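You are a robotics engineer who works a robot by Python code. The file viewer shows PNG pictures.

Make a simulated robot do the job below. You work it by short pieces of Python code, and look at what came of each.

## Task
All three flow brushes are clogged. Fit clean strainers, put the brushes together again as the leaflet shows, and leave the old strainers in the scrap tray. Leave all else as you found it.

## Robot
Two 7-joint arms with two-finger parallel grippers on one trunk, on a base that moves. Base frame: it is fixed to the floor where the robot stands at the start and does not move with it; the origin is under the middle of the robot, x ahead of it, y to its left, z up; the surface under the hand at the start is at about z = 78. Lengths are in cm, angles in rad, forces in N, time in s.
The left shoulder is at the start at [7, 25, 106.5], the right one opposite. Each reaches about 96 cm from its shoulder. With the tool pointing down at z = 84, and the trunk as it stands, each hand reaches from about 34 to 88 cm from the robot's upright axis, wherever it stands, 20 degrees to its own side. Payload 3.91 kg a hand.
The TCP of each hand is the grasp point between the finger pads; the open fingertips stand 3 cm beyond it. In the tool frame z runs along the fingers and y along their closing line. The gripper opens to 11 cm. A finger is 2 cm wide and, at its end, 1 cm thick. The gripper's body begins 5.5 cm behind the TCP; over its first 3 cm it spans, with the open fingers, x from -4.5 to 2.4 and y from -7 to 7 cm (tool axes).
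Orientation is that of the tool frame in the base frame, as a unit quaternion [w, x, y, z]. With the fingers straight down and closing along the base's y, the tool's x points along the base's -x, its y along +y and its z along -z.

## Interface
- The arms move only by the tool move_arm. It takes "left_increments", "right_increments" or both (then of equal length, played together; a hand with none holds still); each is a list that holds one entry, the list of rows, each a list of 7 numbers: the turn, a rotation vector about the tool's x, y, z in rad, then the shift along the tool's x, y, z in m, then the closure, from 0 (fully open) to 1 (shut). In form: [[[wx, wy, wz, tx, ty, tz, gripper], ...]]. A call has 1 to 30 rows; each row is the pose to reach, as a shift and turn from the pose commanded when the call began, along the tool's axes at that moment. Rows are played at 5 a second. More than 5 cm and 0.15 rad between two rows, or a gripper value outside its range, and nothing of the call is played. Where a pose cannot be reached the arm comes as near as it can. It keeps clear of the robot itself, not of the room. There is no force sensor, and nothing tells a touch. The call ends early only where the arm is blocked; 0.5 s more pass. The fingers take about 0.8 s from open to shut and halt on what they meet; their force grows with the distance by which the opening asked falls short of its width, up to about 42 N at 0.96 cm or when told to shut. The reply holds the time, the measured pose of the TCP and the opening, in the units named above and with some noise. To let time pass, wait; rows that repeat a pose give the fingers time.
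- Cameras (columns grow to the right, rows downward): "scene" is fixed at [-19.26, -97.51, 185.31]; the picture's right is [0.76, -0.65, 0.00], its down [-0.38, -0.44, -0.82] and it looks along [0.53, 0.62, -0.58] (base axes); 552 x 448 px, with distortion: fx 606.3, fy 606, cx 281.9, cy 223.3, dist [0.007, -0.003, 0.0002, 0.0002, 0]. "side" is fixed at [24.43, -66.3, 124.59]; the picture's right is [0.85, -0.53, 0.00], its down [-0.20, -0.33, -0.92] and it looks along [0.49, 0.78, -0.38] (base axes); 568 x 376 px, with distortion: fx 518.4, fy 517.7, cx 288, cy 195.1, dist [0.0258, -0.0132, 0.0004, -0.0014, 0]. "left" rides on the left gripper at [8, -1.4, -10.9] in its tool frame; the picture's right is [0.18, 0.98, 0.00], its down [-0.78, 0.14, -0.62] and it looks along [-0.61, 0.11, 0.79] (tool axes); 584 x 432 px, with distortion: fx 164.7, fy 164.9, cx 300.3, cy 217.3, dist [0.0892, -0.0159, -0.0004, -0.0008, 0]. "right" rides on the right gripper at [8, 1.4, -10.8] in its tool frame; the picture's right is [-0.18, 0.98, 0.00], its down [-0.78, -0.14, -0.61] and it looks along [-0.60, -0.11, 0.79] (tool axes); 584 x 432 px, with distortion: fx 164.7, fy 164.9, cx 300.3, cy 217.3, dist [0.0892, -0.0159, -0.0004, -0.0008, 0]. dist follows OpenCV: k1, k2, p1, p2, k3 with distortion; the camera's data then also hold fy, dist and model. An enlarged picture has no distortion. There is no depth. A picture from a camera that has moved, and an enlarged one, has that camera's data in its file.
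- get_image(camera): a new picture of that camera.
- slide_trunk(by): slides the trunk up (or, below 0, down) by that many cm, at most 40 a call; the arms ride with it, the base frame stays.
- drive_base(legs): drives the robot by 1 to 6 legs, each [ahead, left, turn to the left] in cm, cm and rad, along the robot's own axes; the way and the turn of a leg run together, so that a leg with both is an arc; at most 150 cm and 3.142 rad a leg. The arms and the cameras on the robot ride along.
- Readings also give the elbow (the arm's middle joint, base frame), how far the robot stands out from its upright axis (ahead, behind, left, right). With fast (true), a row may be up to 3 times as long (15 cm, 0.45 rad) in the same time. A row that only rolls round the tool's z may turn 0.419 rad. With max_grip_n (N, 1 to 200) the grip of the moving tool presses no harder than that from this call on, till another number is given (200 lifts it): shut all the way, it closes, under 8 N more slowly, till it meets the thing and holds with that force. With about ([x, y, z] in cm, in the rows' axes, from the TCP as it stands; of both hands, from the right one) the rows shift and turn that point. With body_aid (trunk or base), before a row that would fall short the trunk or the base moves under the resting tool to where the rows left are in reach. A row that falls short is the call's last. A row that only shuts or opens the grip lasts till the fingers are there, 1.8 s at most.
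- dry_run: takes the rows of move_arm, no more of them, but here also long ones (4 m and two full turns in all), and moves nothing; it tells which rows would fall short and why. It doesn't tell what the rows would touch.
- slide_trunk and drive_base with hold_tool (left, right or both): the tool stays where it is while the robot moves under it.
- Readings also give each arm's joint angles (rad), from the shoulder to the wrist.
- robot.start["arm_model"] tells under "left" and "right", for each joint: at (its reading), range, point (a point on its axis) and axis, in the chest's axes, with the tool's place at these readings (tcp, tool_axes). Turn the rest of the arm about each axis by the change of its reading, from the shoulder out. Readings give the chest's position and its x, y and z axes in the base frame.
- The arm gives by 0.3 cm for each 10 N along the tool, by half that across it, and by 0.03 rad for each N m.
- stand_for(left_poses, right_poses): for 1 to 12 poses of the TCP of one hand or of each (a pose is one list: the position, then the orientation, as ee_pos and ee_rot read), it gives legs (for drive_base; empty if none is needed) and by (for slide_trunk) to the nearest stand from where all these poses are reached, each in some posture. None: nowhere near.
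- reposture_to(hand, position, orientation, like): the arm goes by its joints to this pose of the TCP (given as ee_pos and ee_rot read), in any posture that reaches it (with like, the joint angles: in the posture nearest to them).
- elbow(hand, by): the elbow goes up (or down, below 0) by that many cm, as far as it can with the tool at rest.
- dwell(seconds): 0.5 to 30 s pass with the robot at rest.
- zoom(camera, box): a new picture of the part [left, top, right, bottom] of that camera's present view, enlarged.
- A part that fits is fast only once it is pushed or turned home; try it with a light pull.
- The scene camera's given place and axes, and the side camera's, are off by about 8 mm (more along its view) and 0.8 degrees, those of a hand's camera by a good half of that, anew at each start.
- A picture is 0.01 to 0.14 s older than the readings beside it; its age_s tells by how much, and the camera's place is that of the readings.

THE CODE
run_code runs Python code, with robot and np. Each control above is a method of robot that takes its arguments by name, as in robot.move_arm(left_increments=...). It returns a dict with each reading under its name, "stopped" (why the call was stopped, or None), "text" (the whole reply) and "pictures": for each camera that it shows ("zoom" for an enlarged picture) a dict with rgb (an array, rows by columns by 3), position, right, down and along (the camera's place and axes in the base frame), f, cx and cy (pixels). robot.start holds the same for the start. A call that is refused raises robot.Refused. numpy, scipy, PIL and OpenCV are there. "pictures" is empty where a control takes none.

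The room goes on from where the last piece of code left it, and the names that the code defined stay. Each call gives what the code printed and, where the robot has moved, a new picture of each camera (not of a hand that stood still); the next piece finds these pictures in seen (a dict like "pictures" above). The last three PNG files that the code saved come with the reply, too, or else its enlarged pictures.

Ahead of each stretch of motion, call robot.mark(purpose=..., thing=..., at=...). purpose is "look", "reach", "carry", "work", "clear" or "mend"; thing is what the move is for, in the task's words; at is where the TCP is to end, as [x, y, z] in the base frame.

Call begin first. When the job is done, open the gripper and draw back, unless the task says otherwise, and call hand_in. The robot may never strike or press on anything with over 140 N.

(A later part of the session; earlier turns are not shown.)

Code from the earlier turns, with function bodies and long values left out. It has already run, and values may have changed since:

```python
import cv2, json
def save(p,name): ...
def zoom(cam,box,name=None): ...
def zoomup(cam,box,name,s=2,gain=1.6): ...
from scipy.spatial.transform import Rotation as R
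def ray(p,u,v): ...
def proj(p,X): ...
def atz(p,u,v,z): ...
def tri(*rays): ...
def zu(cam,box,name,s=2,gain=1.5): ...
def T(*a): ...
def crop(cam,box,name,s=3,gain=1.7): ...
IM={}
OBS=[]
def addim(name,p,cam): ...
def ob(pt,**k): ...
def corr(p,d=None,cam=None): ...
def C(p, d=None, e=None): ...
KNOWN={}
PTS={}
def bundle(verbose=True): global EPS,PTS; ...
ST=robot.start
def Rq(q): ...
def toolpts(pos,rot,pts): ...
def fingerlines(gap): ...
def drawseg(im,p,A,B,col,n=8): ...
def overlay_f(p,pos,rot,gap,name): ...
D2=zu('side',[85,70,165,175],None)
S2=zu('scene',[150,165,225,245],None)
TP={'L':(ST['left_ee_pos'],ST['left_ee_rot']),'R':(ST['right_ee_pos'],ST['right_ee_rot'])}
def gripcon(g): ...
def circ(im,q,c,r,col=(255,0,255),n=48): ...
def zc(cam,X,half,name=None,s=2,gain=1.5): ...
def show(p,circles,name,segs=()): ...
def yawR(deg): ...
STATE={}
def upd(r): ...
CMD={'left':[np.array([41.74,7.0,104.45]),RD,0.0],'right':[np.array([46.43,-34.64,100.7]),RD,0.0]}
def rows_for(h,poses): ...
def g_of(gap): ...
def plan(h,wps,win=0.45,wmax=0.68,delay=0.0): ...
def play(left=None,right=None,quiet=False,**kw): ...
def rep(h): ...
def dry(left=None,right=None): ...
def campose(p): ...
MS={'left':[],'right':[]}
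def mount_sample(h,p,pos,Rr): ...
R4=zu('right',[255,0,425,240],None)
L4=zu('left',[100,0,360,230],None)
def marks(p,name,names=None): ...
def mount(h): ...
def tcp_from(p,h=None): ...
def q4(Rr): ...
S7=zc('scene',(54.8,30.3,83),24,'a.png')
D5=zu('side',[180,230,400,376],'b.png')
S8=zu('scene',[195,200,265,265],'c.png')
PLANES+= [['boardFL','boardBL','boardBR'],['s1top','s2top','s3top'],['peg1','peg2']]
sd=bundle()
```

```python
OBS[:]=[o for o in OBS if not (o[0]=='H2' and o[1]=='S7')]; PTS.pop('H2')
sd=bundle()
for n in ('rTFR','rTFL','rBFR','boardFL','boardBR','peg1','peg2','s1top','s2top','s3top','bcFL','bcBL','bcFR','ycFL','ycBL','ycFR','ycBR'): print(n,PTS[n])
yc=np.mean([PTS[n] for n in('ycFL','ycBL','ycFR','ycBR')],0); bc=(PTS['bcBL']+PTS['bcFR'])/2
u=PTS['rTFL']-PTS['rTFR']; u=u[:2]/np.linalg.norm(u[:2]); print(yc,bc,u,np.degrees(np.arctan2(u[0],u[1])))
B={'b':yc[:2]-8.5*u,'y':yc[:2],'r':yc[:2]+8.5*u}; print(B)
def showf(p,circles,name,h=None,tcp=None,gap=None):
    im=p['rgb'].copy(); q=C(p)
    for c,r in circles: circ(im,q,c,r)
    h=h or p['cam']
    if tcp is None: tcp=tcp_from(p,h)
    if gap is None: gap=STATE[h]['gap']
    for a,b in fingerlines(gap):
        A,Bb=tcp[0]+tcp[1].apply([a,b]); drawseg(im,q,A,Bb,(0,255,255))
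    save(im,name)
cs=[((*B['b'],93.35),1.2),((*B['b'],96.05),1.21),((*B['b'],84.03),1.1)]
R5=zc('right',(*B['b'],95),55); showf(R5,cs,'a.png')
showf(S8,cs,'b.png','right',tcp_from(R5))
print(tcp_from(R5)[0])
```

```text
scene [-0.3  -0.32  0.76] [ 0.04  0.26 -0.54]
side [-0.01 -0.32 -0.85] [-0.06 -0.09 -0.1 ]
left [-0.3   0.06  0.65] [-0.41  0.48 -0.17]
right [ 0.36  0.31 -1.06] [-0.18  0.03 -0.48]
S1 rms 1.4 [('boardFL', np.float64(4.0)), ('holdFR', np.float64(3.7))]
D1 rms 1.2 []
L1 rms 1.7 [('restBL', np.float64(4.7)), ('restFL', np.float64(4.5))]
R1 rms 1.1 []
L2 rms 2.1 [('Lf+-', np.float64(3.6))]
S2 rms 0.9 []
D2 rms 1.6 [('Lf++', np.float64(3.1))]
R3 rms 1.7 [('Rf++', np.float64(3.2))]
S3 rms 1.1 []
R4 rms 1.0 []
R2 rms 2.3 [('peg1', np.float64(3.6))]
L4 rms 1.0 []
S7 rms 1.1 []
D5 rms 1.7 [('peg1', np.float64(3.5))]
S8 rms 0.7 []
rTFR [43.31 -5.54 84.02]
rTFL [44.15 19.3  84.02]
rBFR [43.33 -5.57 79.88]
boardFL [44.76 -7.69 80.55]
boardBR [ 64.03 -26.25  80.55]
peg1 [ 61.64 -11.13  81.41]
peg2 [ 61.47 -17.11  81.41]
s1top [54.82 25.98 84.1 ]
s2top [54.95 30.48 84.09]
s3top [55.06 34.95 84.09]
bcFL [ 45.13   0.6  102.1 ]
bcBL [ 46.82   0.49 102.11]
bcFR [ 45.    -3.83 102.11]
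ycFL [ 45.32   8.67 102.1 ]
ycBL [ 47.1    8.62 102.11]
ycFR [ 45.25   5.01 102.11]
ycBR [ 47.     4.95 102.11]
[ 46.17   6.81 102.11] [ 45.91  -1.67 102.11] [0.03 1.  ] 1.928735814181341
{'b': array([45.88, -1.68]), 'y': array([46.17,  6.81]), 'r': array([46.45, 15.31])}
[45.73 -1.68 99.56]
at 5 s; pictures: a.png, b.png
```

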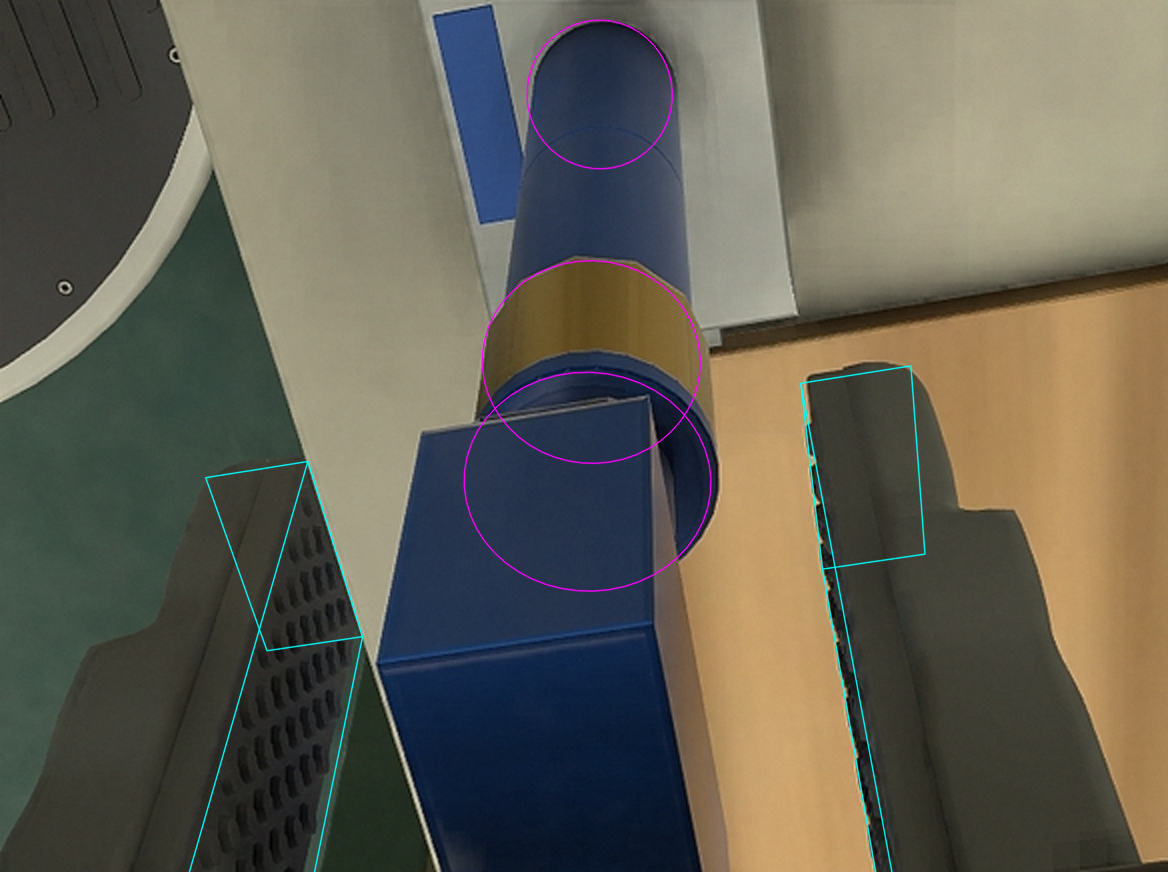

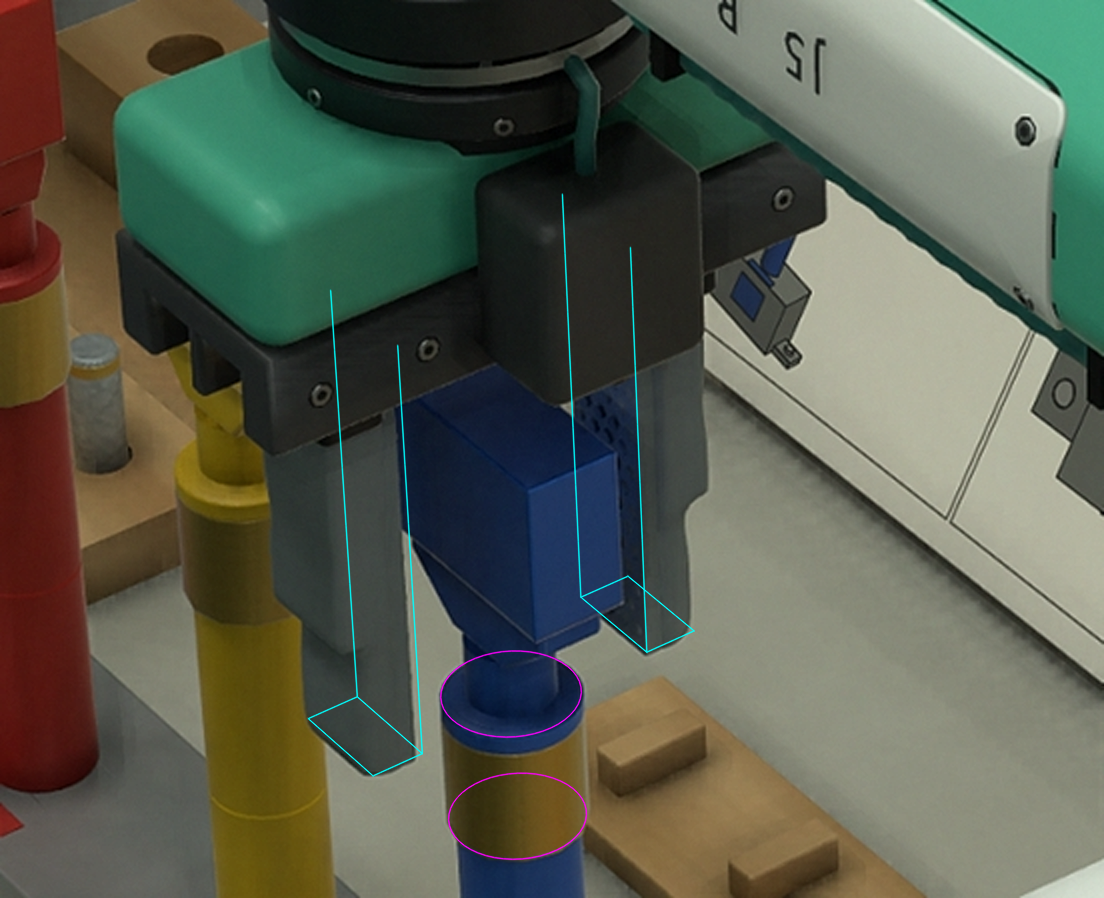

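```python
def cam(h):
    p=dict(robot.get_image(camera=h)['pictures'][h]); p['cam']=h; return p
def here(h,sample=True):
    p=cam(h); a,Rt=tcp_from(p)
    if sample: mount_sample(h,p,STATE[h]['p'],STATE[h]['R'])
    print(h,'cam tcp',a,'minus cmd',a-CMD[h][0],'rot err',np.degrees((Rt*CMD[h][1].inv()).as_rotvec()),'gap',STATE[h]['gap'])
    return a,Rt
a,Rt=here('right',False); CMD['right'][0]=a.copy()
a,Rt=here('left',False); CMD['left'][0]=a.copy()
B['b']=np.array([45.92,-1.67])
robot.mark(purpose='reach',thing='blue brush collar',at=[45.92,-1.67,97.05])
play(right=plan('right',[((*B['b'],97.05),None,3.6,5)]))
here('right')
play(right=[(CMD['right'][0],CMD['right'][1],1.0)])
GB=here('right')
R6=zc('right',(*B['b'],95),55); showf(R6,cs,'a.png')
S9=zc('scene',(*B['b'],92),40,'b.png')
```

```text
right cam tcp [45.73 -1.68 99.56] minus cmd [-0.09  0.03  0.06] rot err [-0.23  0.2  -0.  ] gap 4.65
left cam tcp [54.85 34.94 93.04] minus cmd [-0.07  0.11  0.04] rot err [-0.06 -0.08 -0.21] gap 2.74
right pos [45.87 -1.62 96.98] minus cmd [-0.05  0.05 -0.07] rot err deg [-0.16  0.16 -0.04] gap 3.65 q [ 1.82  0.4  -1.58  1.97 -1.32  1.57  0.04] elbow [ 43.47 -38.87 116.09]
right cam tcp [45.81 -1.75 97.04] minus cmd [-0.11 -0.08 -0.01] rot err [-0.13  0.16 -0.06] gap 3.65
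right pos [45.64 -1.69 97.02] minus cmd [-0.28 -0.02 -0.03] rot err deg [-0.08  0.24 -0.04] gap 2.38 q [ 1.82  0.4  -1.58  1.97 -1.32  1.57  0.04] elbow [ 43.47 -38.87 116.09]
right cam tcp [45.79 -1.81 97.06] minus cmd [-0.13 -0.14  0.01] rot err [-0.18  0.22 -0.05] gap 2.38
at 7 s; pictures: scene, right, side, a.png, b.png
```

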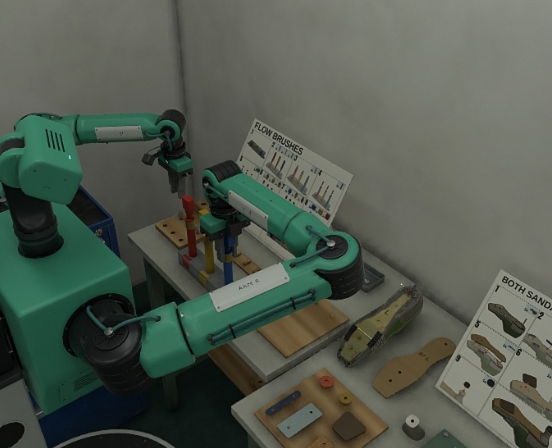

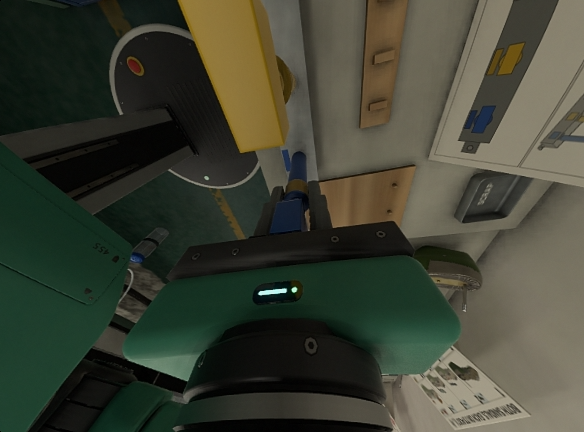

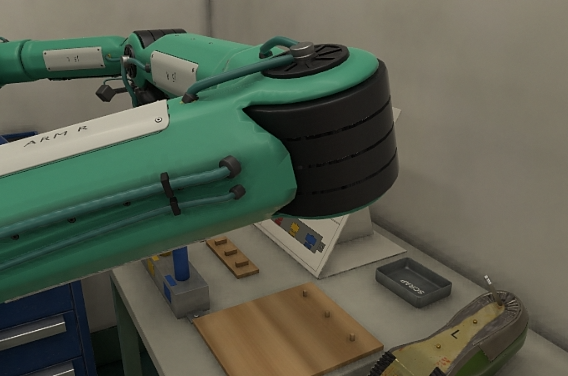

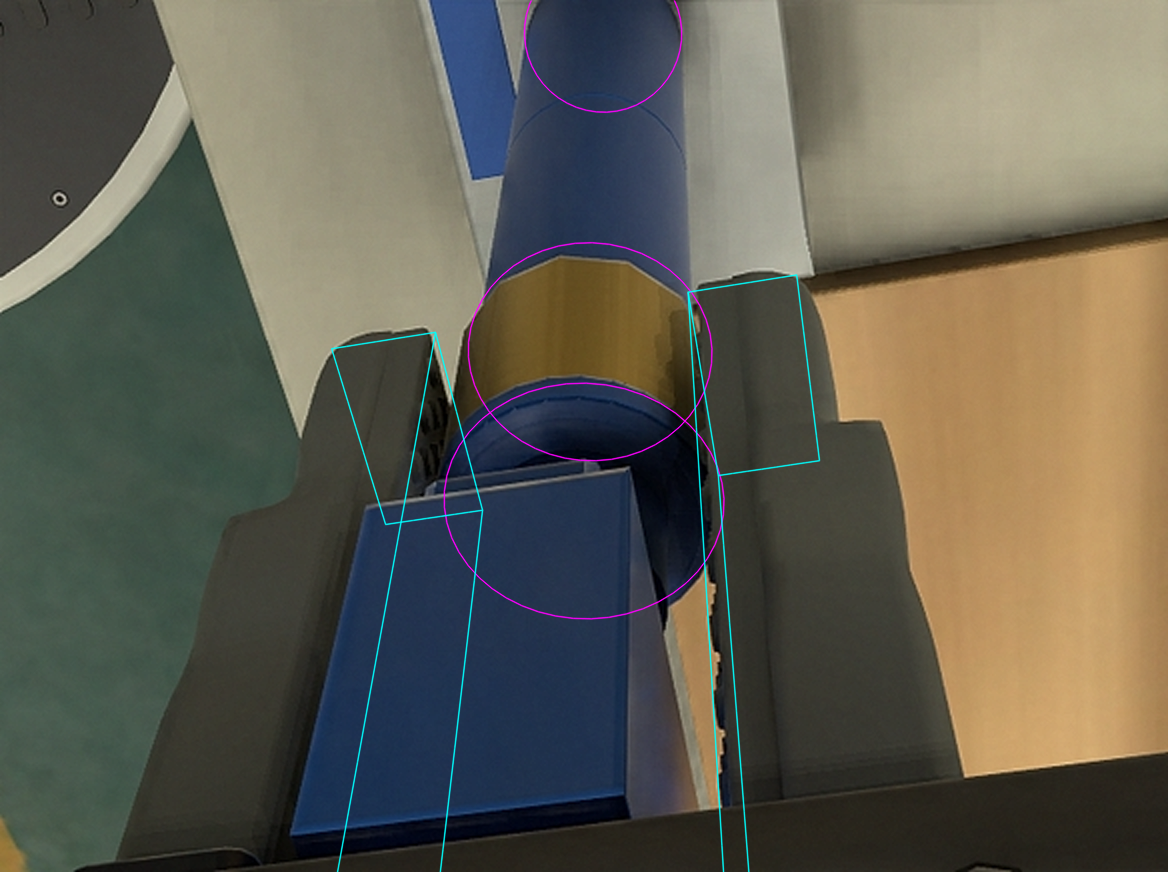

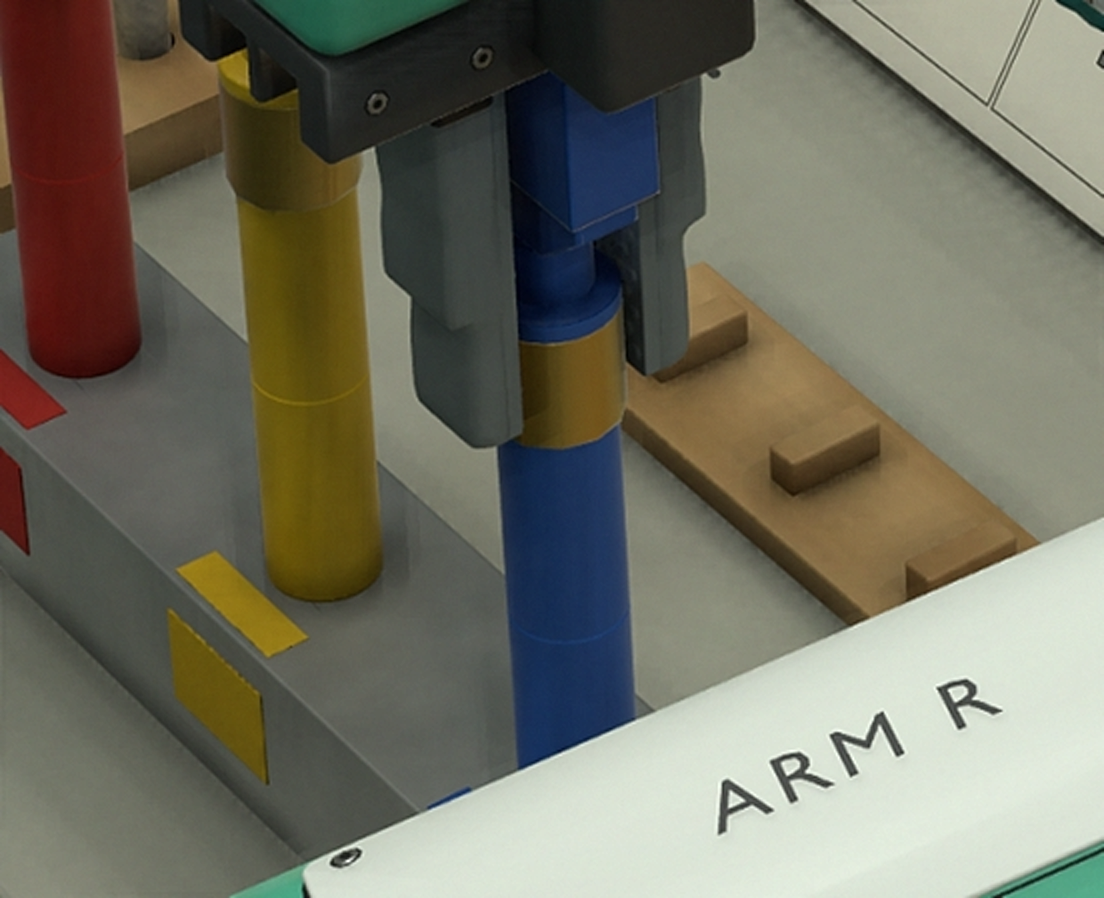

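```python
robot.mark(purpose='work',thing='pull the blue collar with its head off the barrel',at=[45.92,-1.67,98.3])
play(right=plan('right',[((*B['b'],98.25),None,None,2.0)],win=0.3))
here('right')
R6=zc('right',(*B['b'],95),55); showf(R6,cs,'a.png')
S9=zc('scene',(*B['b'],92),40,'b.png')
D6=zu('side',[140,220,230,325],'c.png')
```

```text
right pos [45.9  -1.65 98.25] minus cmd [-0.02  0.02  0.  ] rot err deg [-0.24  0.25 -0.04] gap 2.38 q [ 1.84  0.4  -1.56  1.96 -1.3   1.58  0.03] elbow [ 43.16 -38.53 116.77]
right cam tcp [45.87 -1.81 98.2 ] minus cmd [-0.05 -0.14 -0.05] rot err [-0.25  0.36 -0.02] gap 2.38
at 9 s; pictures: scene, right, side, a.png, b.png, c.png
```

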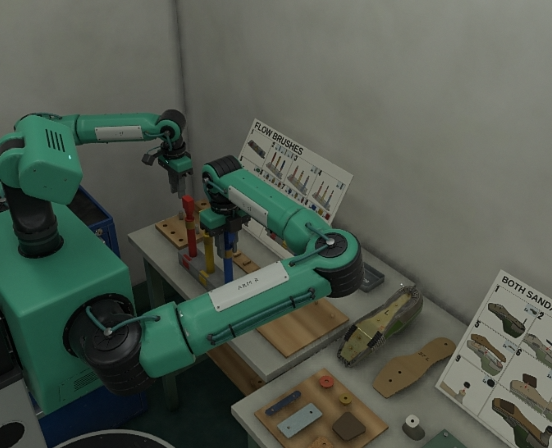

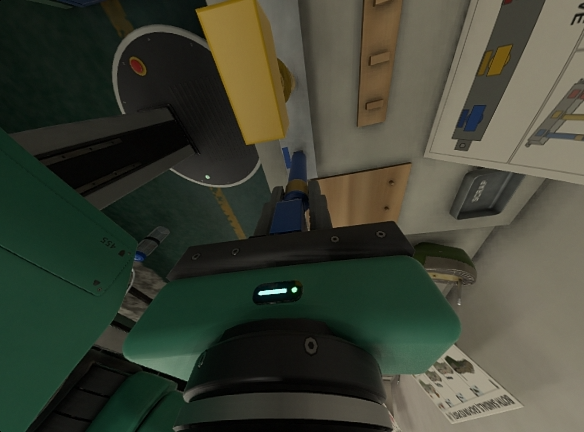

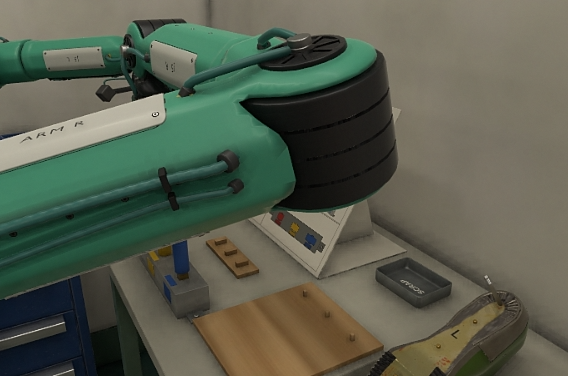

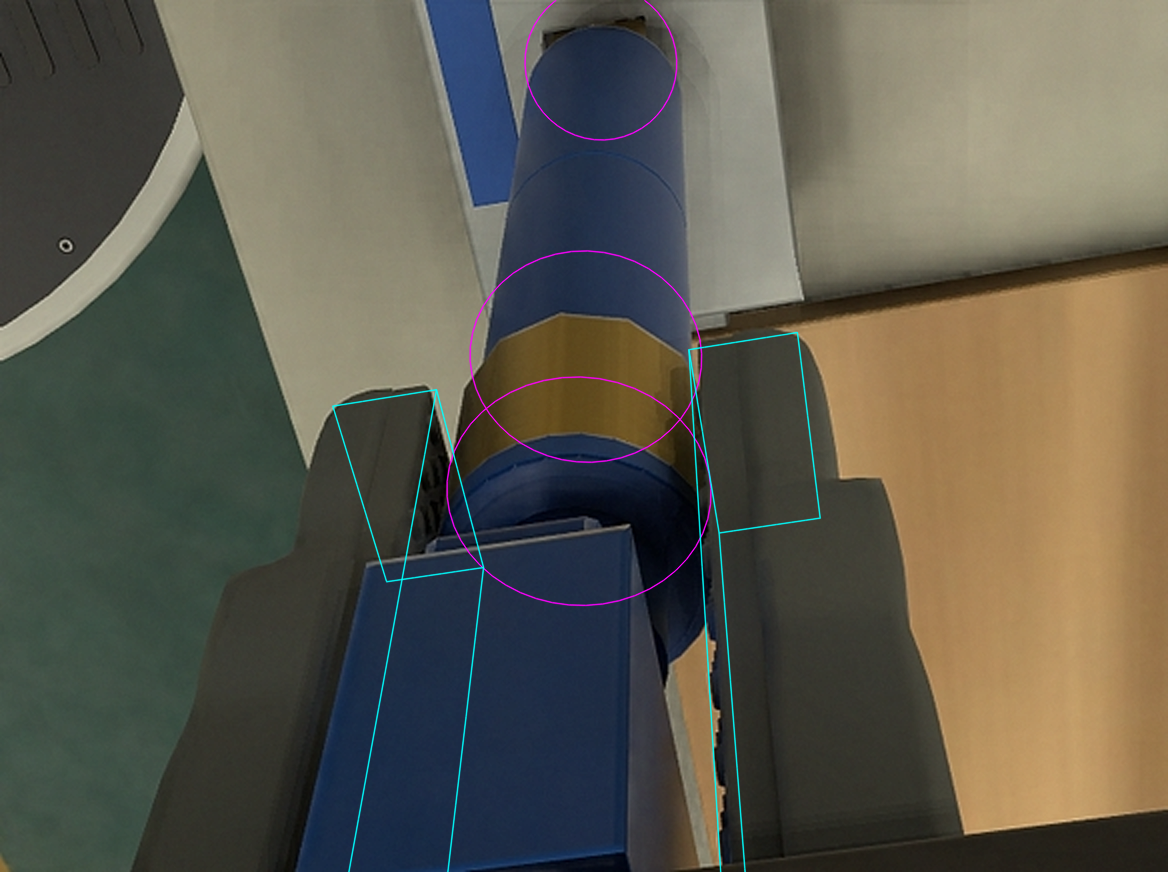

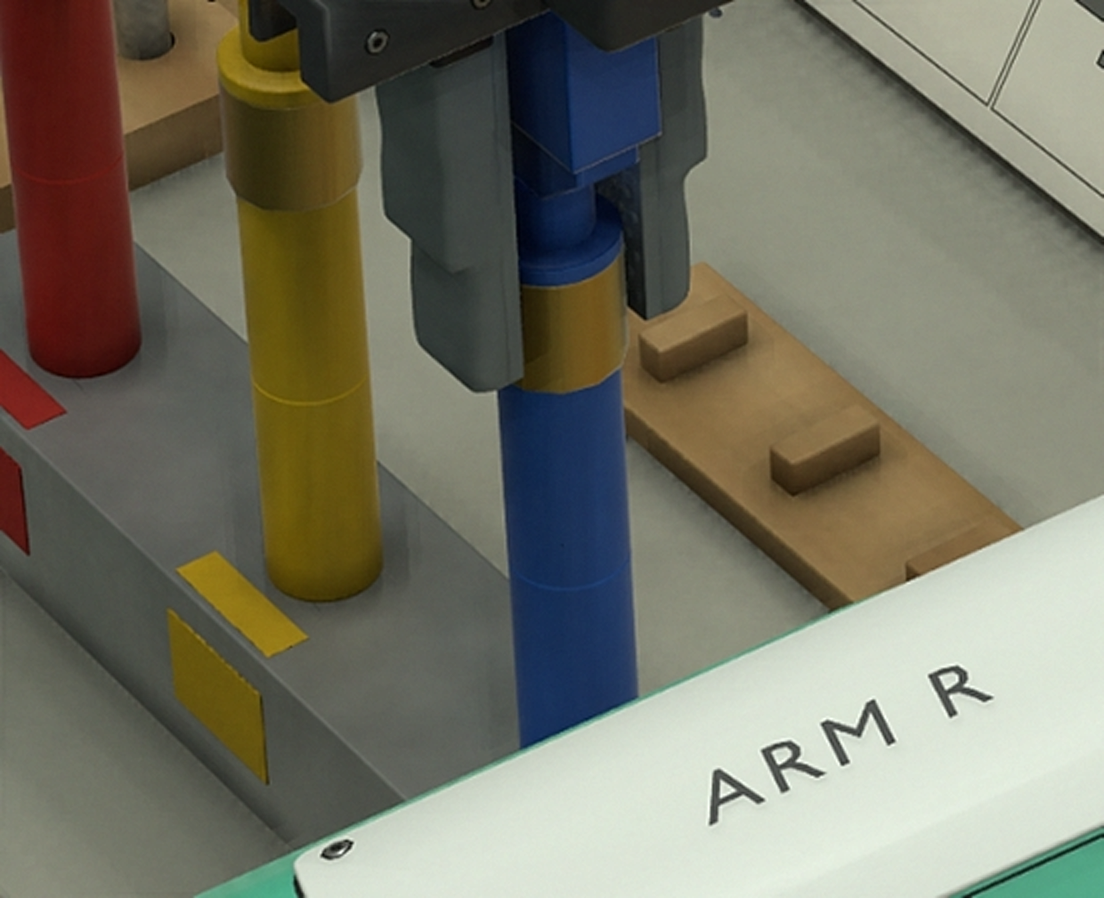

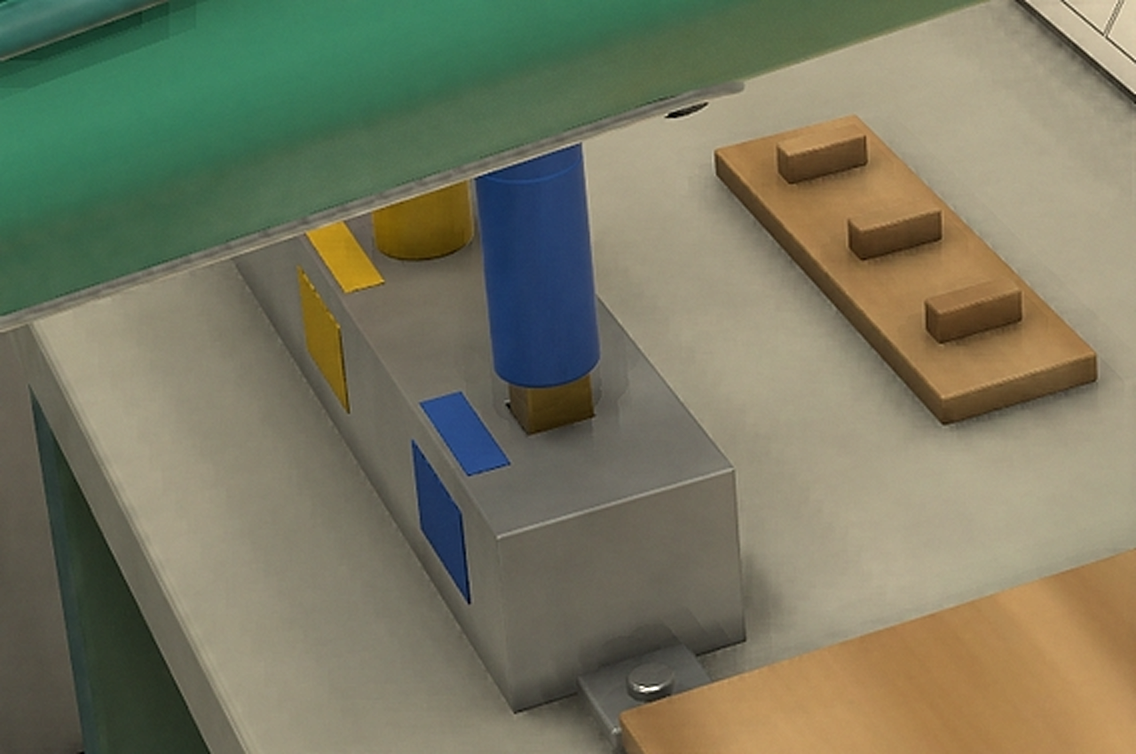

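```python
X,e=tri(ray(C(D2),469,264),ray(C(S2),615,453)); print(Rq(TP['L'][1]).inv().apply(X-TP['L'][0]),e)
X,e=tri(ray(C(D2),717,237),ray(C(S2),803,374)); print(Rq(TP['L'][1]).inv().apply(X-TP['L'][0]),e)
o,d=ray(C(S8),563,404); a,Rt=tcp_from(R5); o=Rt.inv().apply(o-a); d=Rt.inv().apply(d); print('motor corner',o+d*(-4.5-o[0])/d[0])
crop('scene',[266,140,296,170],'a.png')
crop('scene',[250,130,275,160],'b.png')
```

```text
[ 2.16 -5.52 -5.51] [0.01, 0.01]
[-2.41 -5.47 -5.47] [0.02, 0.02]
motor corner [-4.5  -1.42 -5.89]
at 9 s; pictures: a.png, b.png
```

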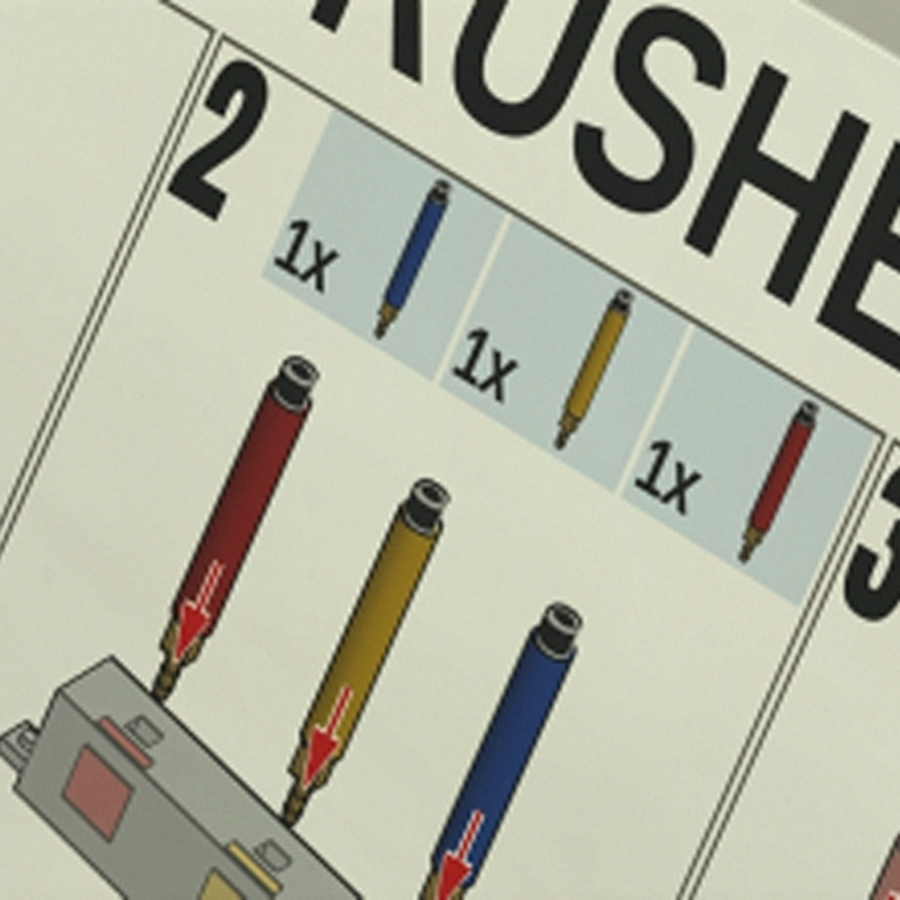

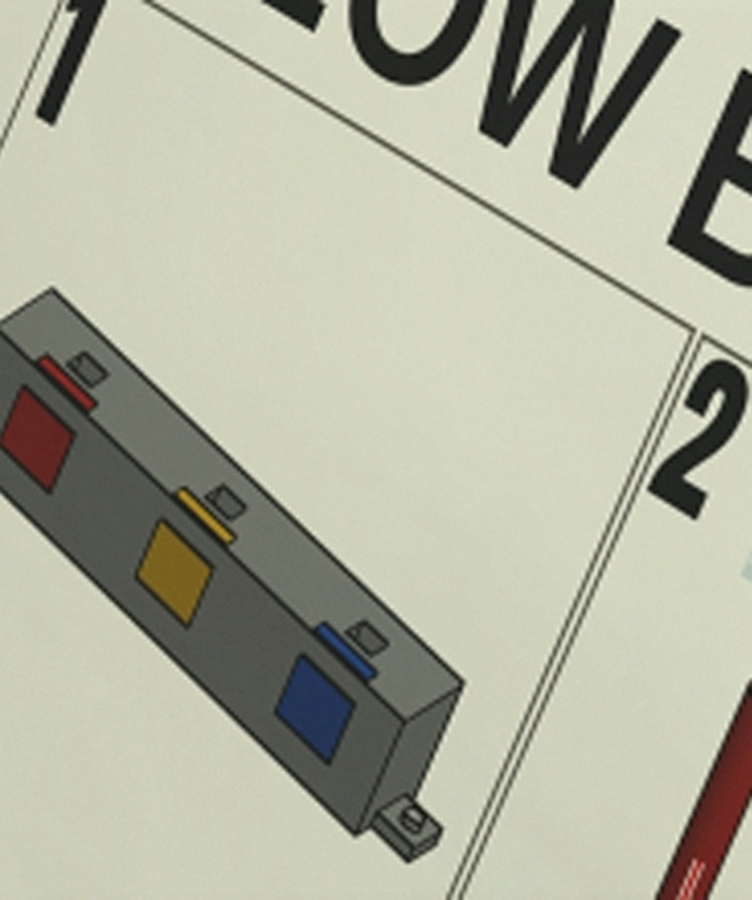

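```python
robot.mark(purpose='work',thing='seat the blue barrel again and unscrew its collar',at=[45.92,-1.67,97.0])
play(right=plan('right',[((*B['b'],96.95),None,None,2.5)],win=0.3))
here('right')
D6=zu('side',[140,220,230,325],'c.png')
play(right=plan('right',[((*B['b'],97.05),yawR(-91.9+25),None,2.5)],win=0.3,wmax=0.5))
here('right')
R6=zc('right',(*B['b'],95),55); showf(R6,cs,'a.png')
S9=zc('scene',(*B['b'],94),40,'b.png')
```

```text
right pos [45.76 -1.53 97.04] minus cmd [-0.16  0.14  0.09] rot err deg [-0.24 -0.08 -0.21] gap 2.38 q [ 1.82  0.4  -1.57  1.97 -1.33  1.57  0.04] elbow [ 43.61 -38.4  115.88]
right cam tcp [45.77 -1.6  97.04] minus cmd [-0.15  0.07  0.09] rot err [-0.18 -0.02 -0.03] gap 2.38
right pos [45.72 -1.54 97.02] minus cmd [-0.2   0.13 -0.03] rot err deg [-0.25  0.03 -0.51] gap 2.38 q [ 1.8   0.4  -1.55  1.97 -1.33  1.59 -0.39] elbow [ 43.78 -38.47 114.83]
right cam tcp [45.84 -1.73 97.1 ] minus cmd [-0.08 -0.06  0.05] rot err [-0.32  0.18 -0.37] gap 2.38
at 11 s; pictures: scene, right, side, c.png, a.png, b.png
```

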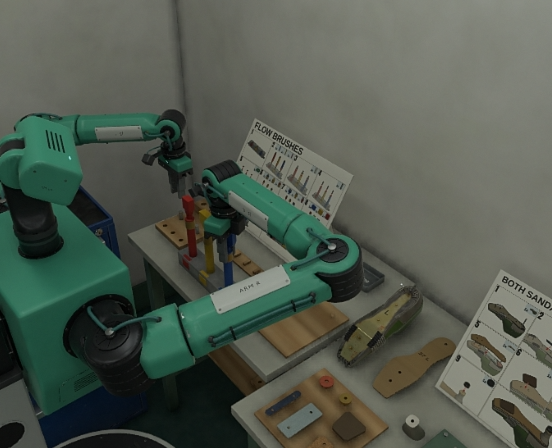

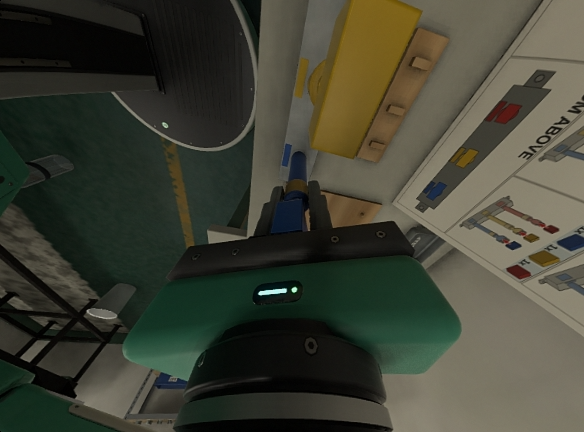

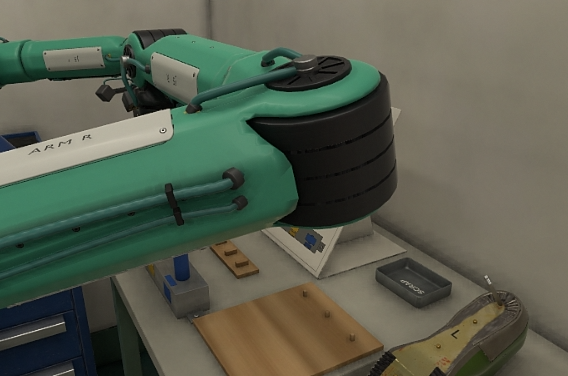

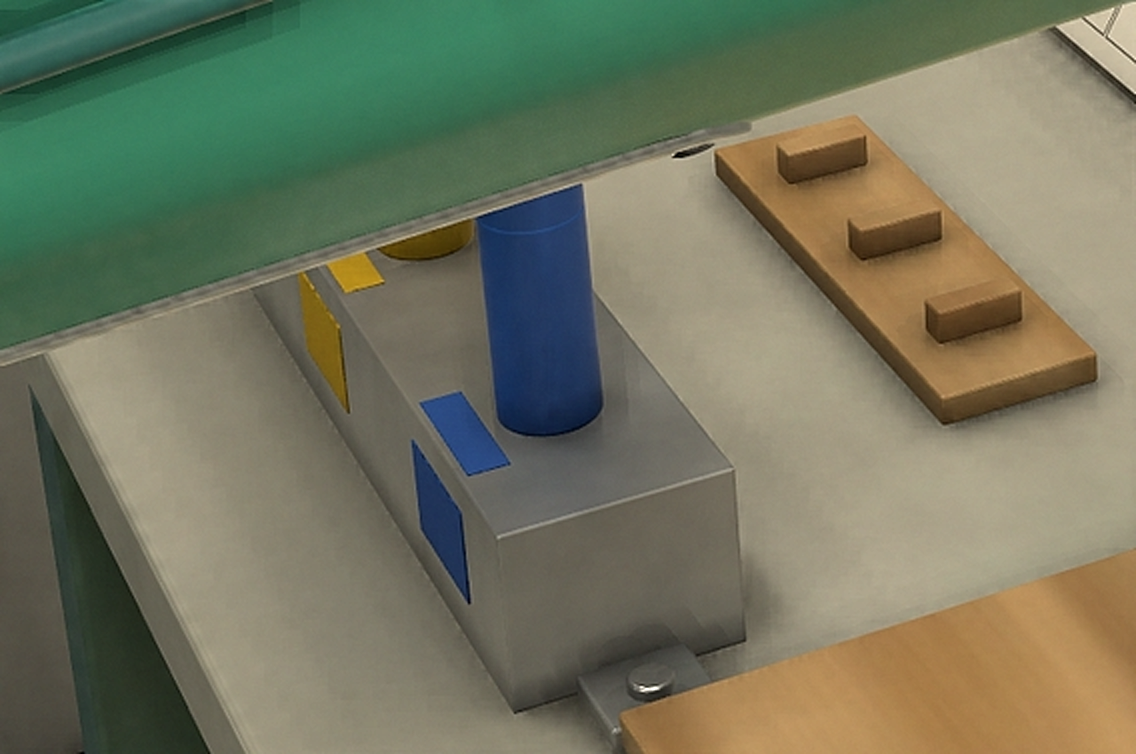

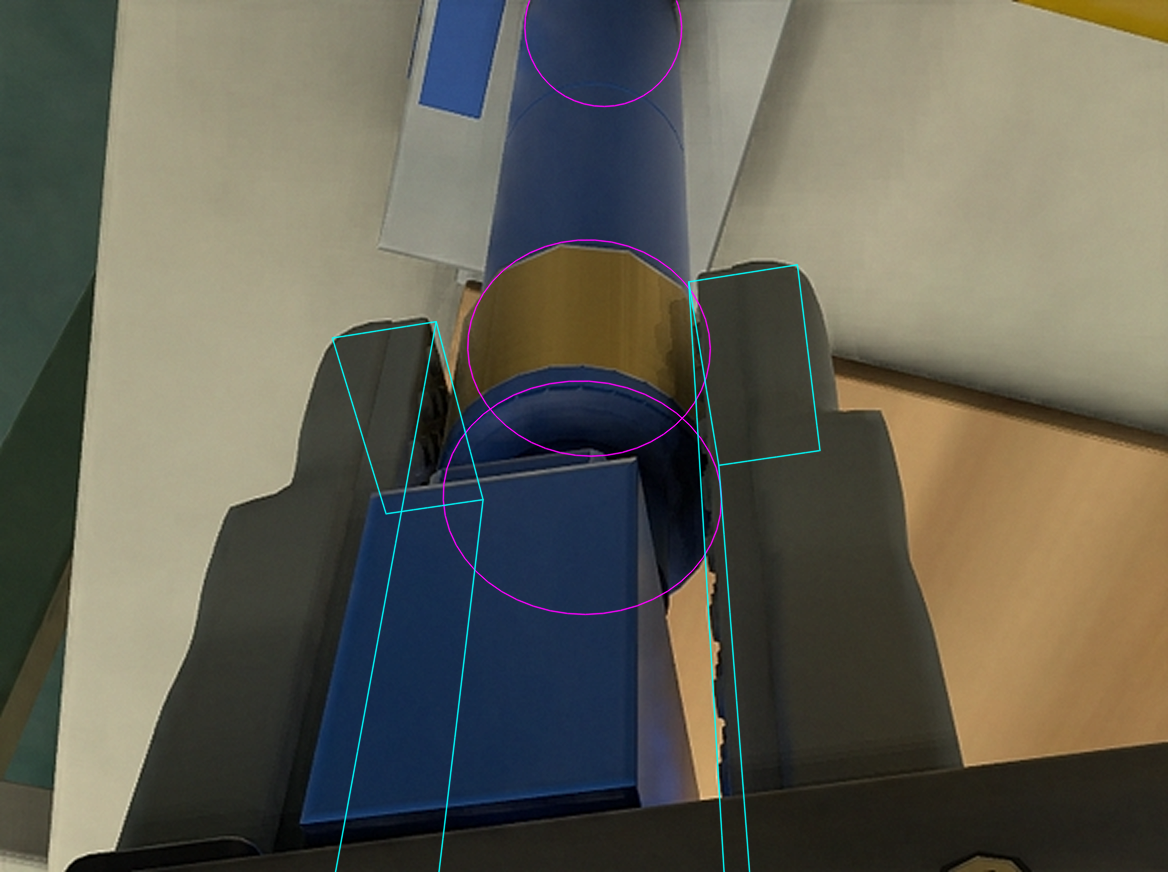

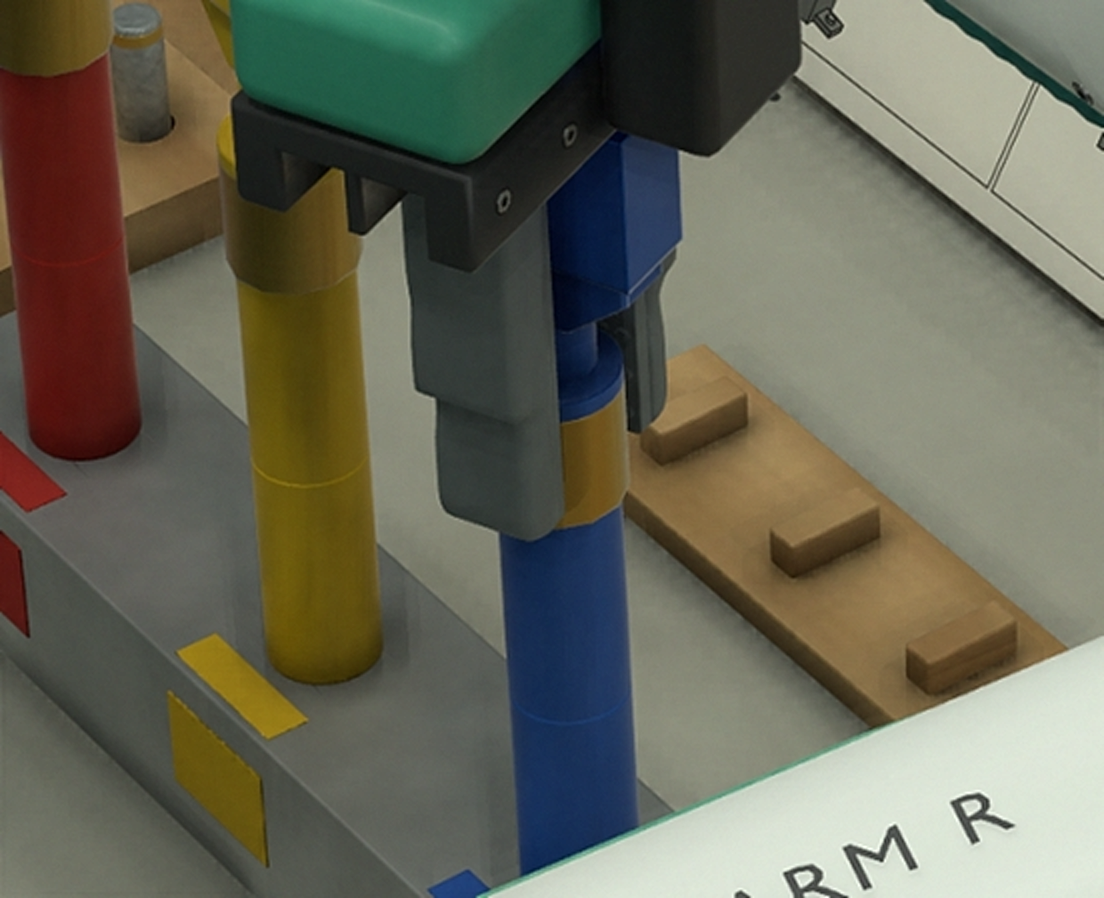

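```python
play(right=plan('right',[((*B['b'],97.45),yawR(-91.9+100),None,2.5)],win=0.3,wmax=0.68))
here('right')
D6=zu('side',[140,220,230,325],'c.png')
R6=zc('right',(*B['b'],93),60); showf(R6,cs,'a.png')
S9=zc('scene',(*B['b'],94),40,'b.png')
```

```text
right pos [45.97 -1.6  97.5 ] minus cmd [0.05 0.07 0.05] rot err deg [-0.45 -0.15 -0.19] gap 2.38 q [ 1.72  0.39 -1.45  1.97 -1.38  1.68 -1.68] elbow [ 44.38 -38.45 112.25]
right cam tcp [45.94 -1.66 97.58] minus cmd [0.02 0.01 0.13] rot err [-0.45 -0.17 -0.14] gap 2.38
at 14 s; pictures: scene, right, side, c.png, a.png, b.png
```

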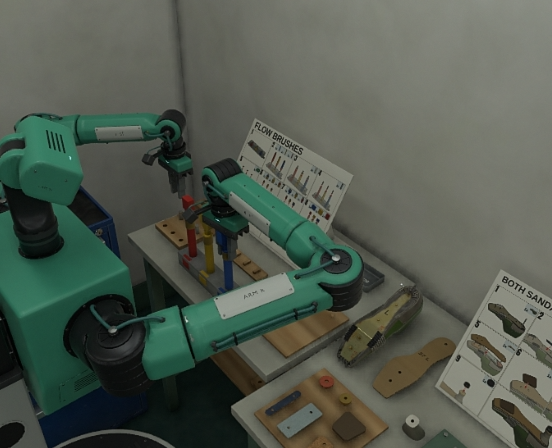

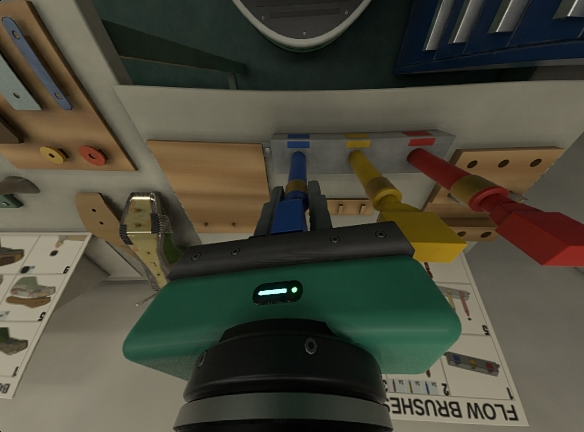

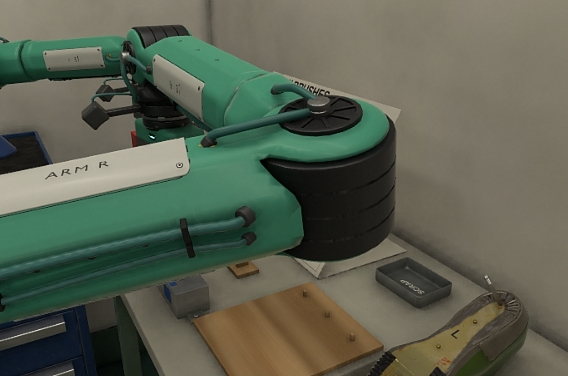

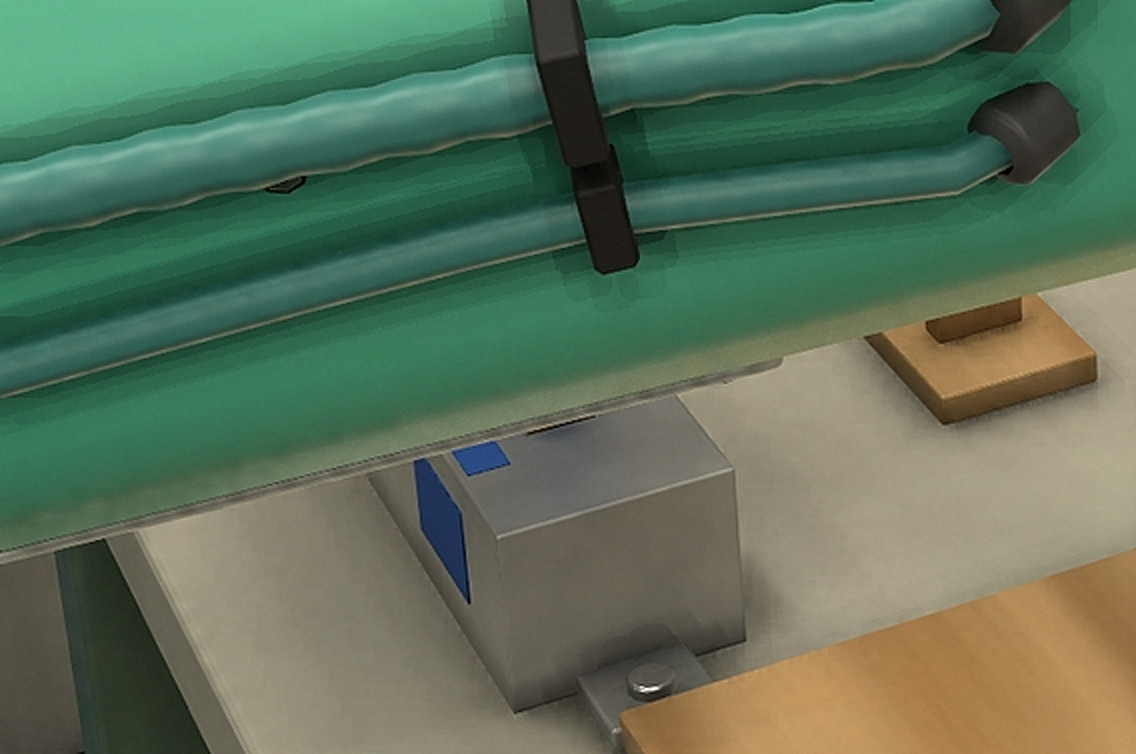

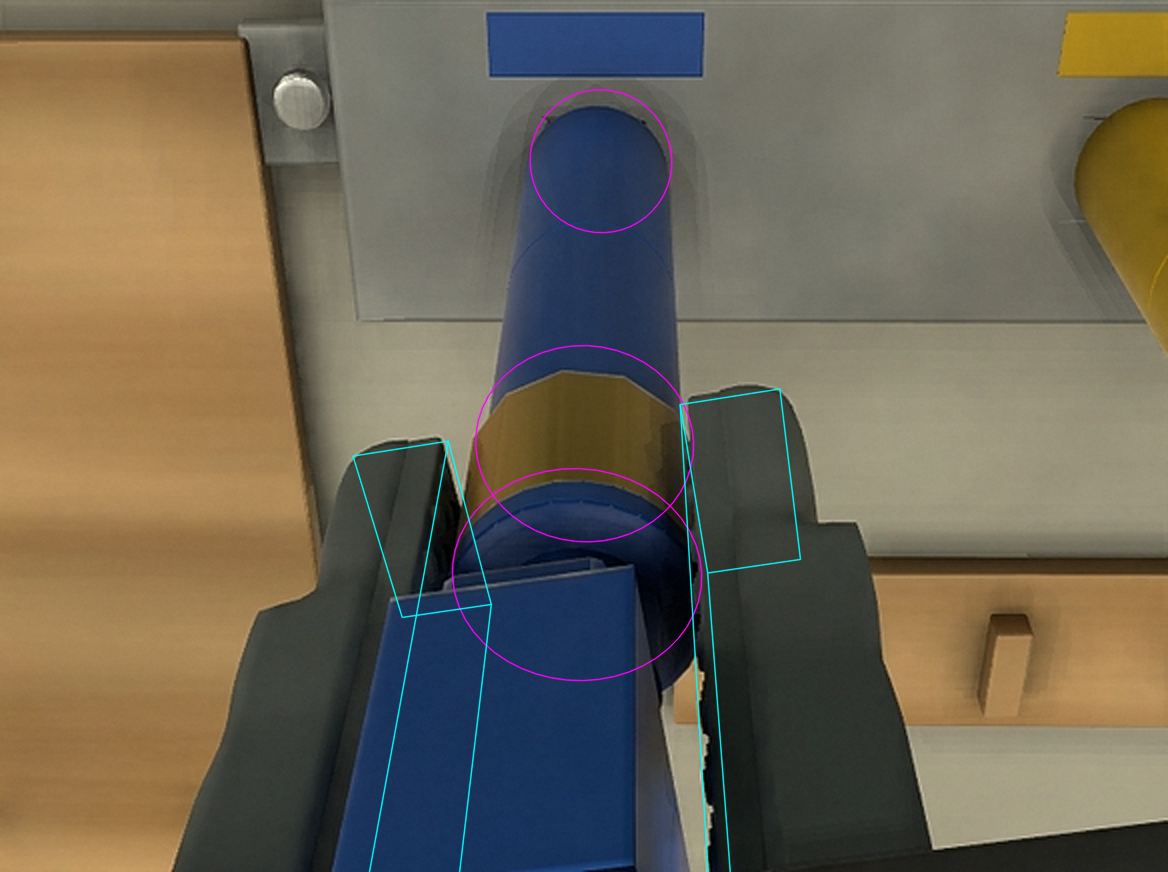

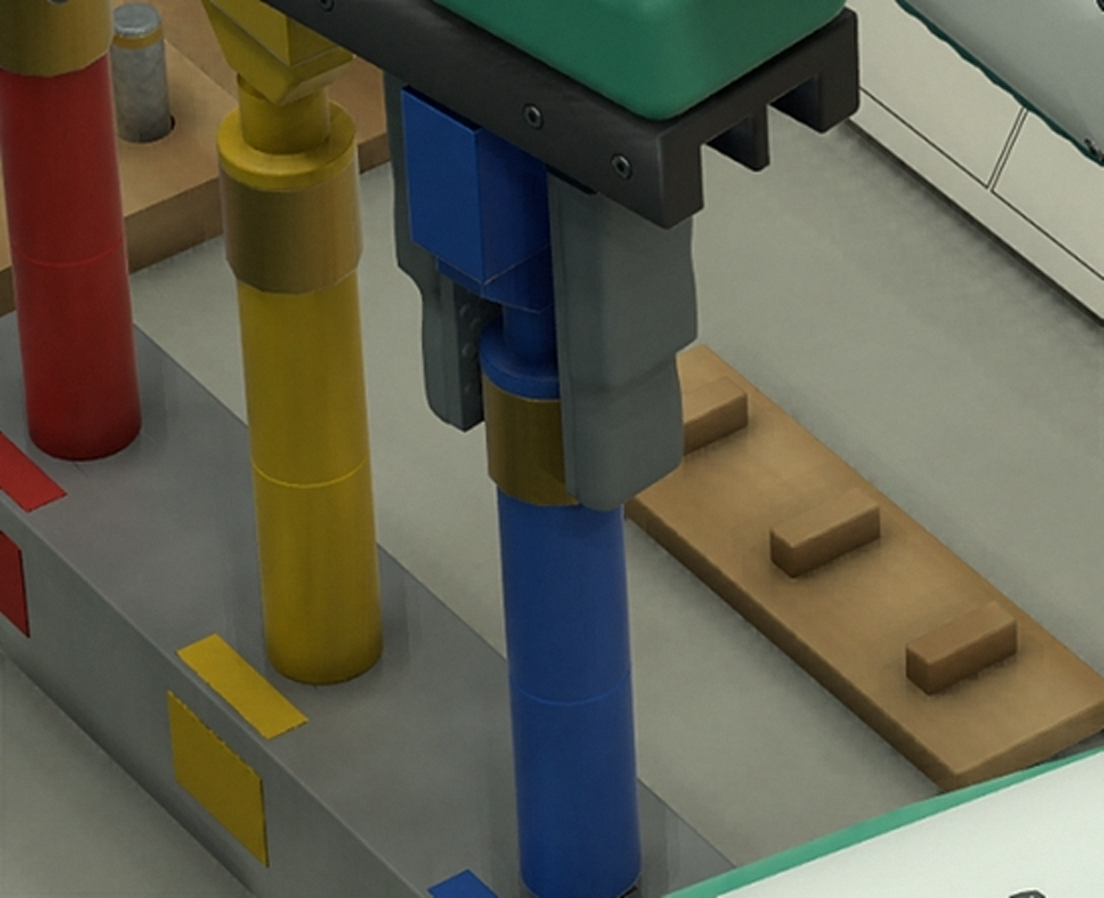

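```python
Sa=zc('scene',(*B['b'],90.5),46,'a.png'); 
dry(right=plan('right',[((*B['b'],97.45),yawR(-91.9+185),None,2.5)],win=0.3,wmax=0.68))
play(right=plan('right',[((*B['b'],97.45),yawR(-91.9+172),None,2.5)],win=0.3,wmax=0.68))
here('right')
R6=zc('right',(*B['b'],93),60); showf(R6,cs,'c.png')
Sb=zc('scene',(*B['b'],90.5),46,'b.png')
```

```text
13 rows: right hand would fall short: row 12, 13 (row 12: joint 6, 7 at its end (1 is at the shoulder); short by 0.0 cm and 0.087 rad; another posture of the arm reaches the last pose; with body_aid the robot looks for a place from which the rows are in reach)
right pos [46.01 -1.59 97.54] minus cmd [0.09 0.08 0.09] rot err deg [-0.25 -0.06 -0.08] gap 2.38 q [ 1.66  0.38 -1.38  1.97 -1.42  1.75 -2.93] elbow [ 44.77 -37.89 109.97]
right cam tcp [45.8  -1.62 97.53] minus cmd [-0.12  0.05  0.08] rot err [-0.37 -0.06 -0.15] gap 2.38
at 17 s; pictures: scene, right, side, a.png, c.png, b.png
```

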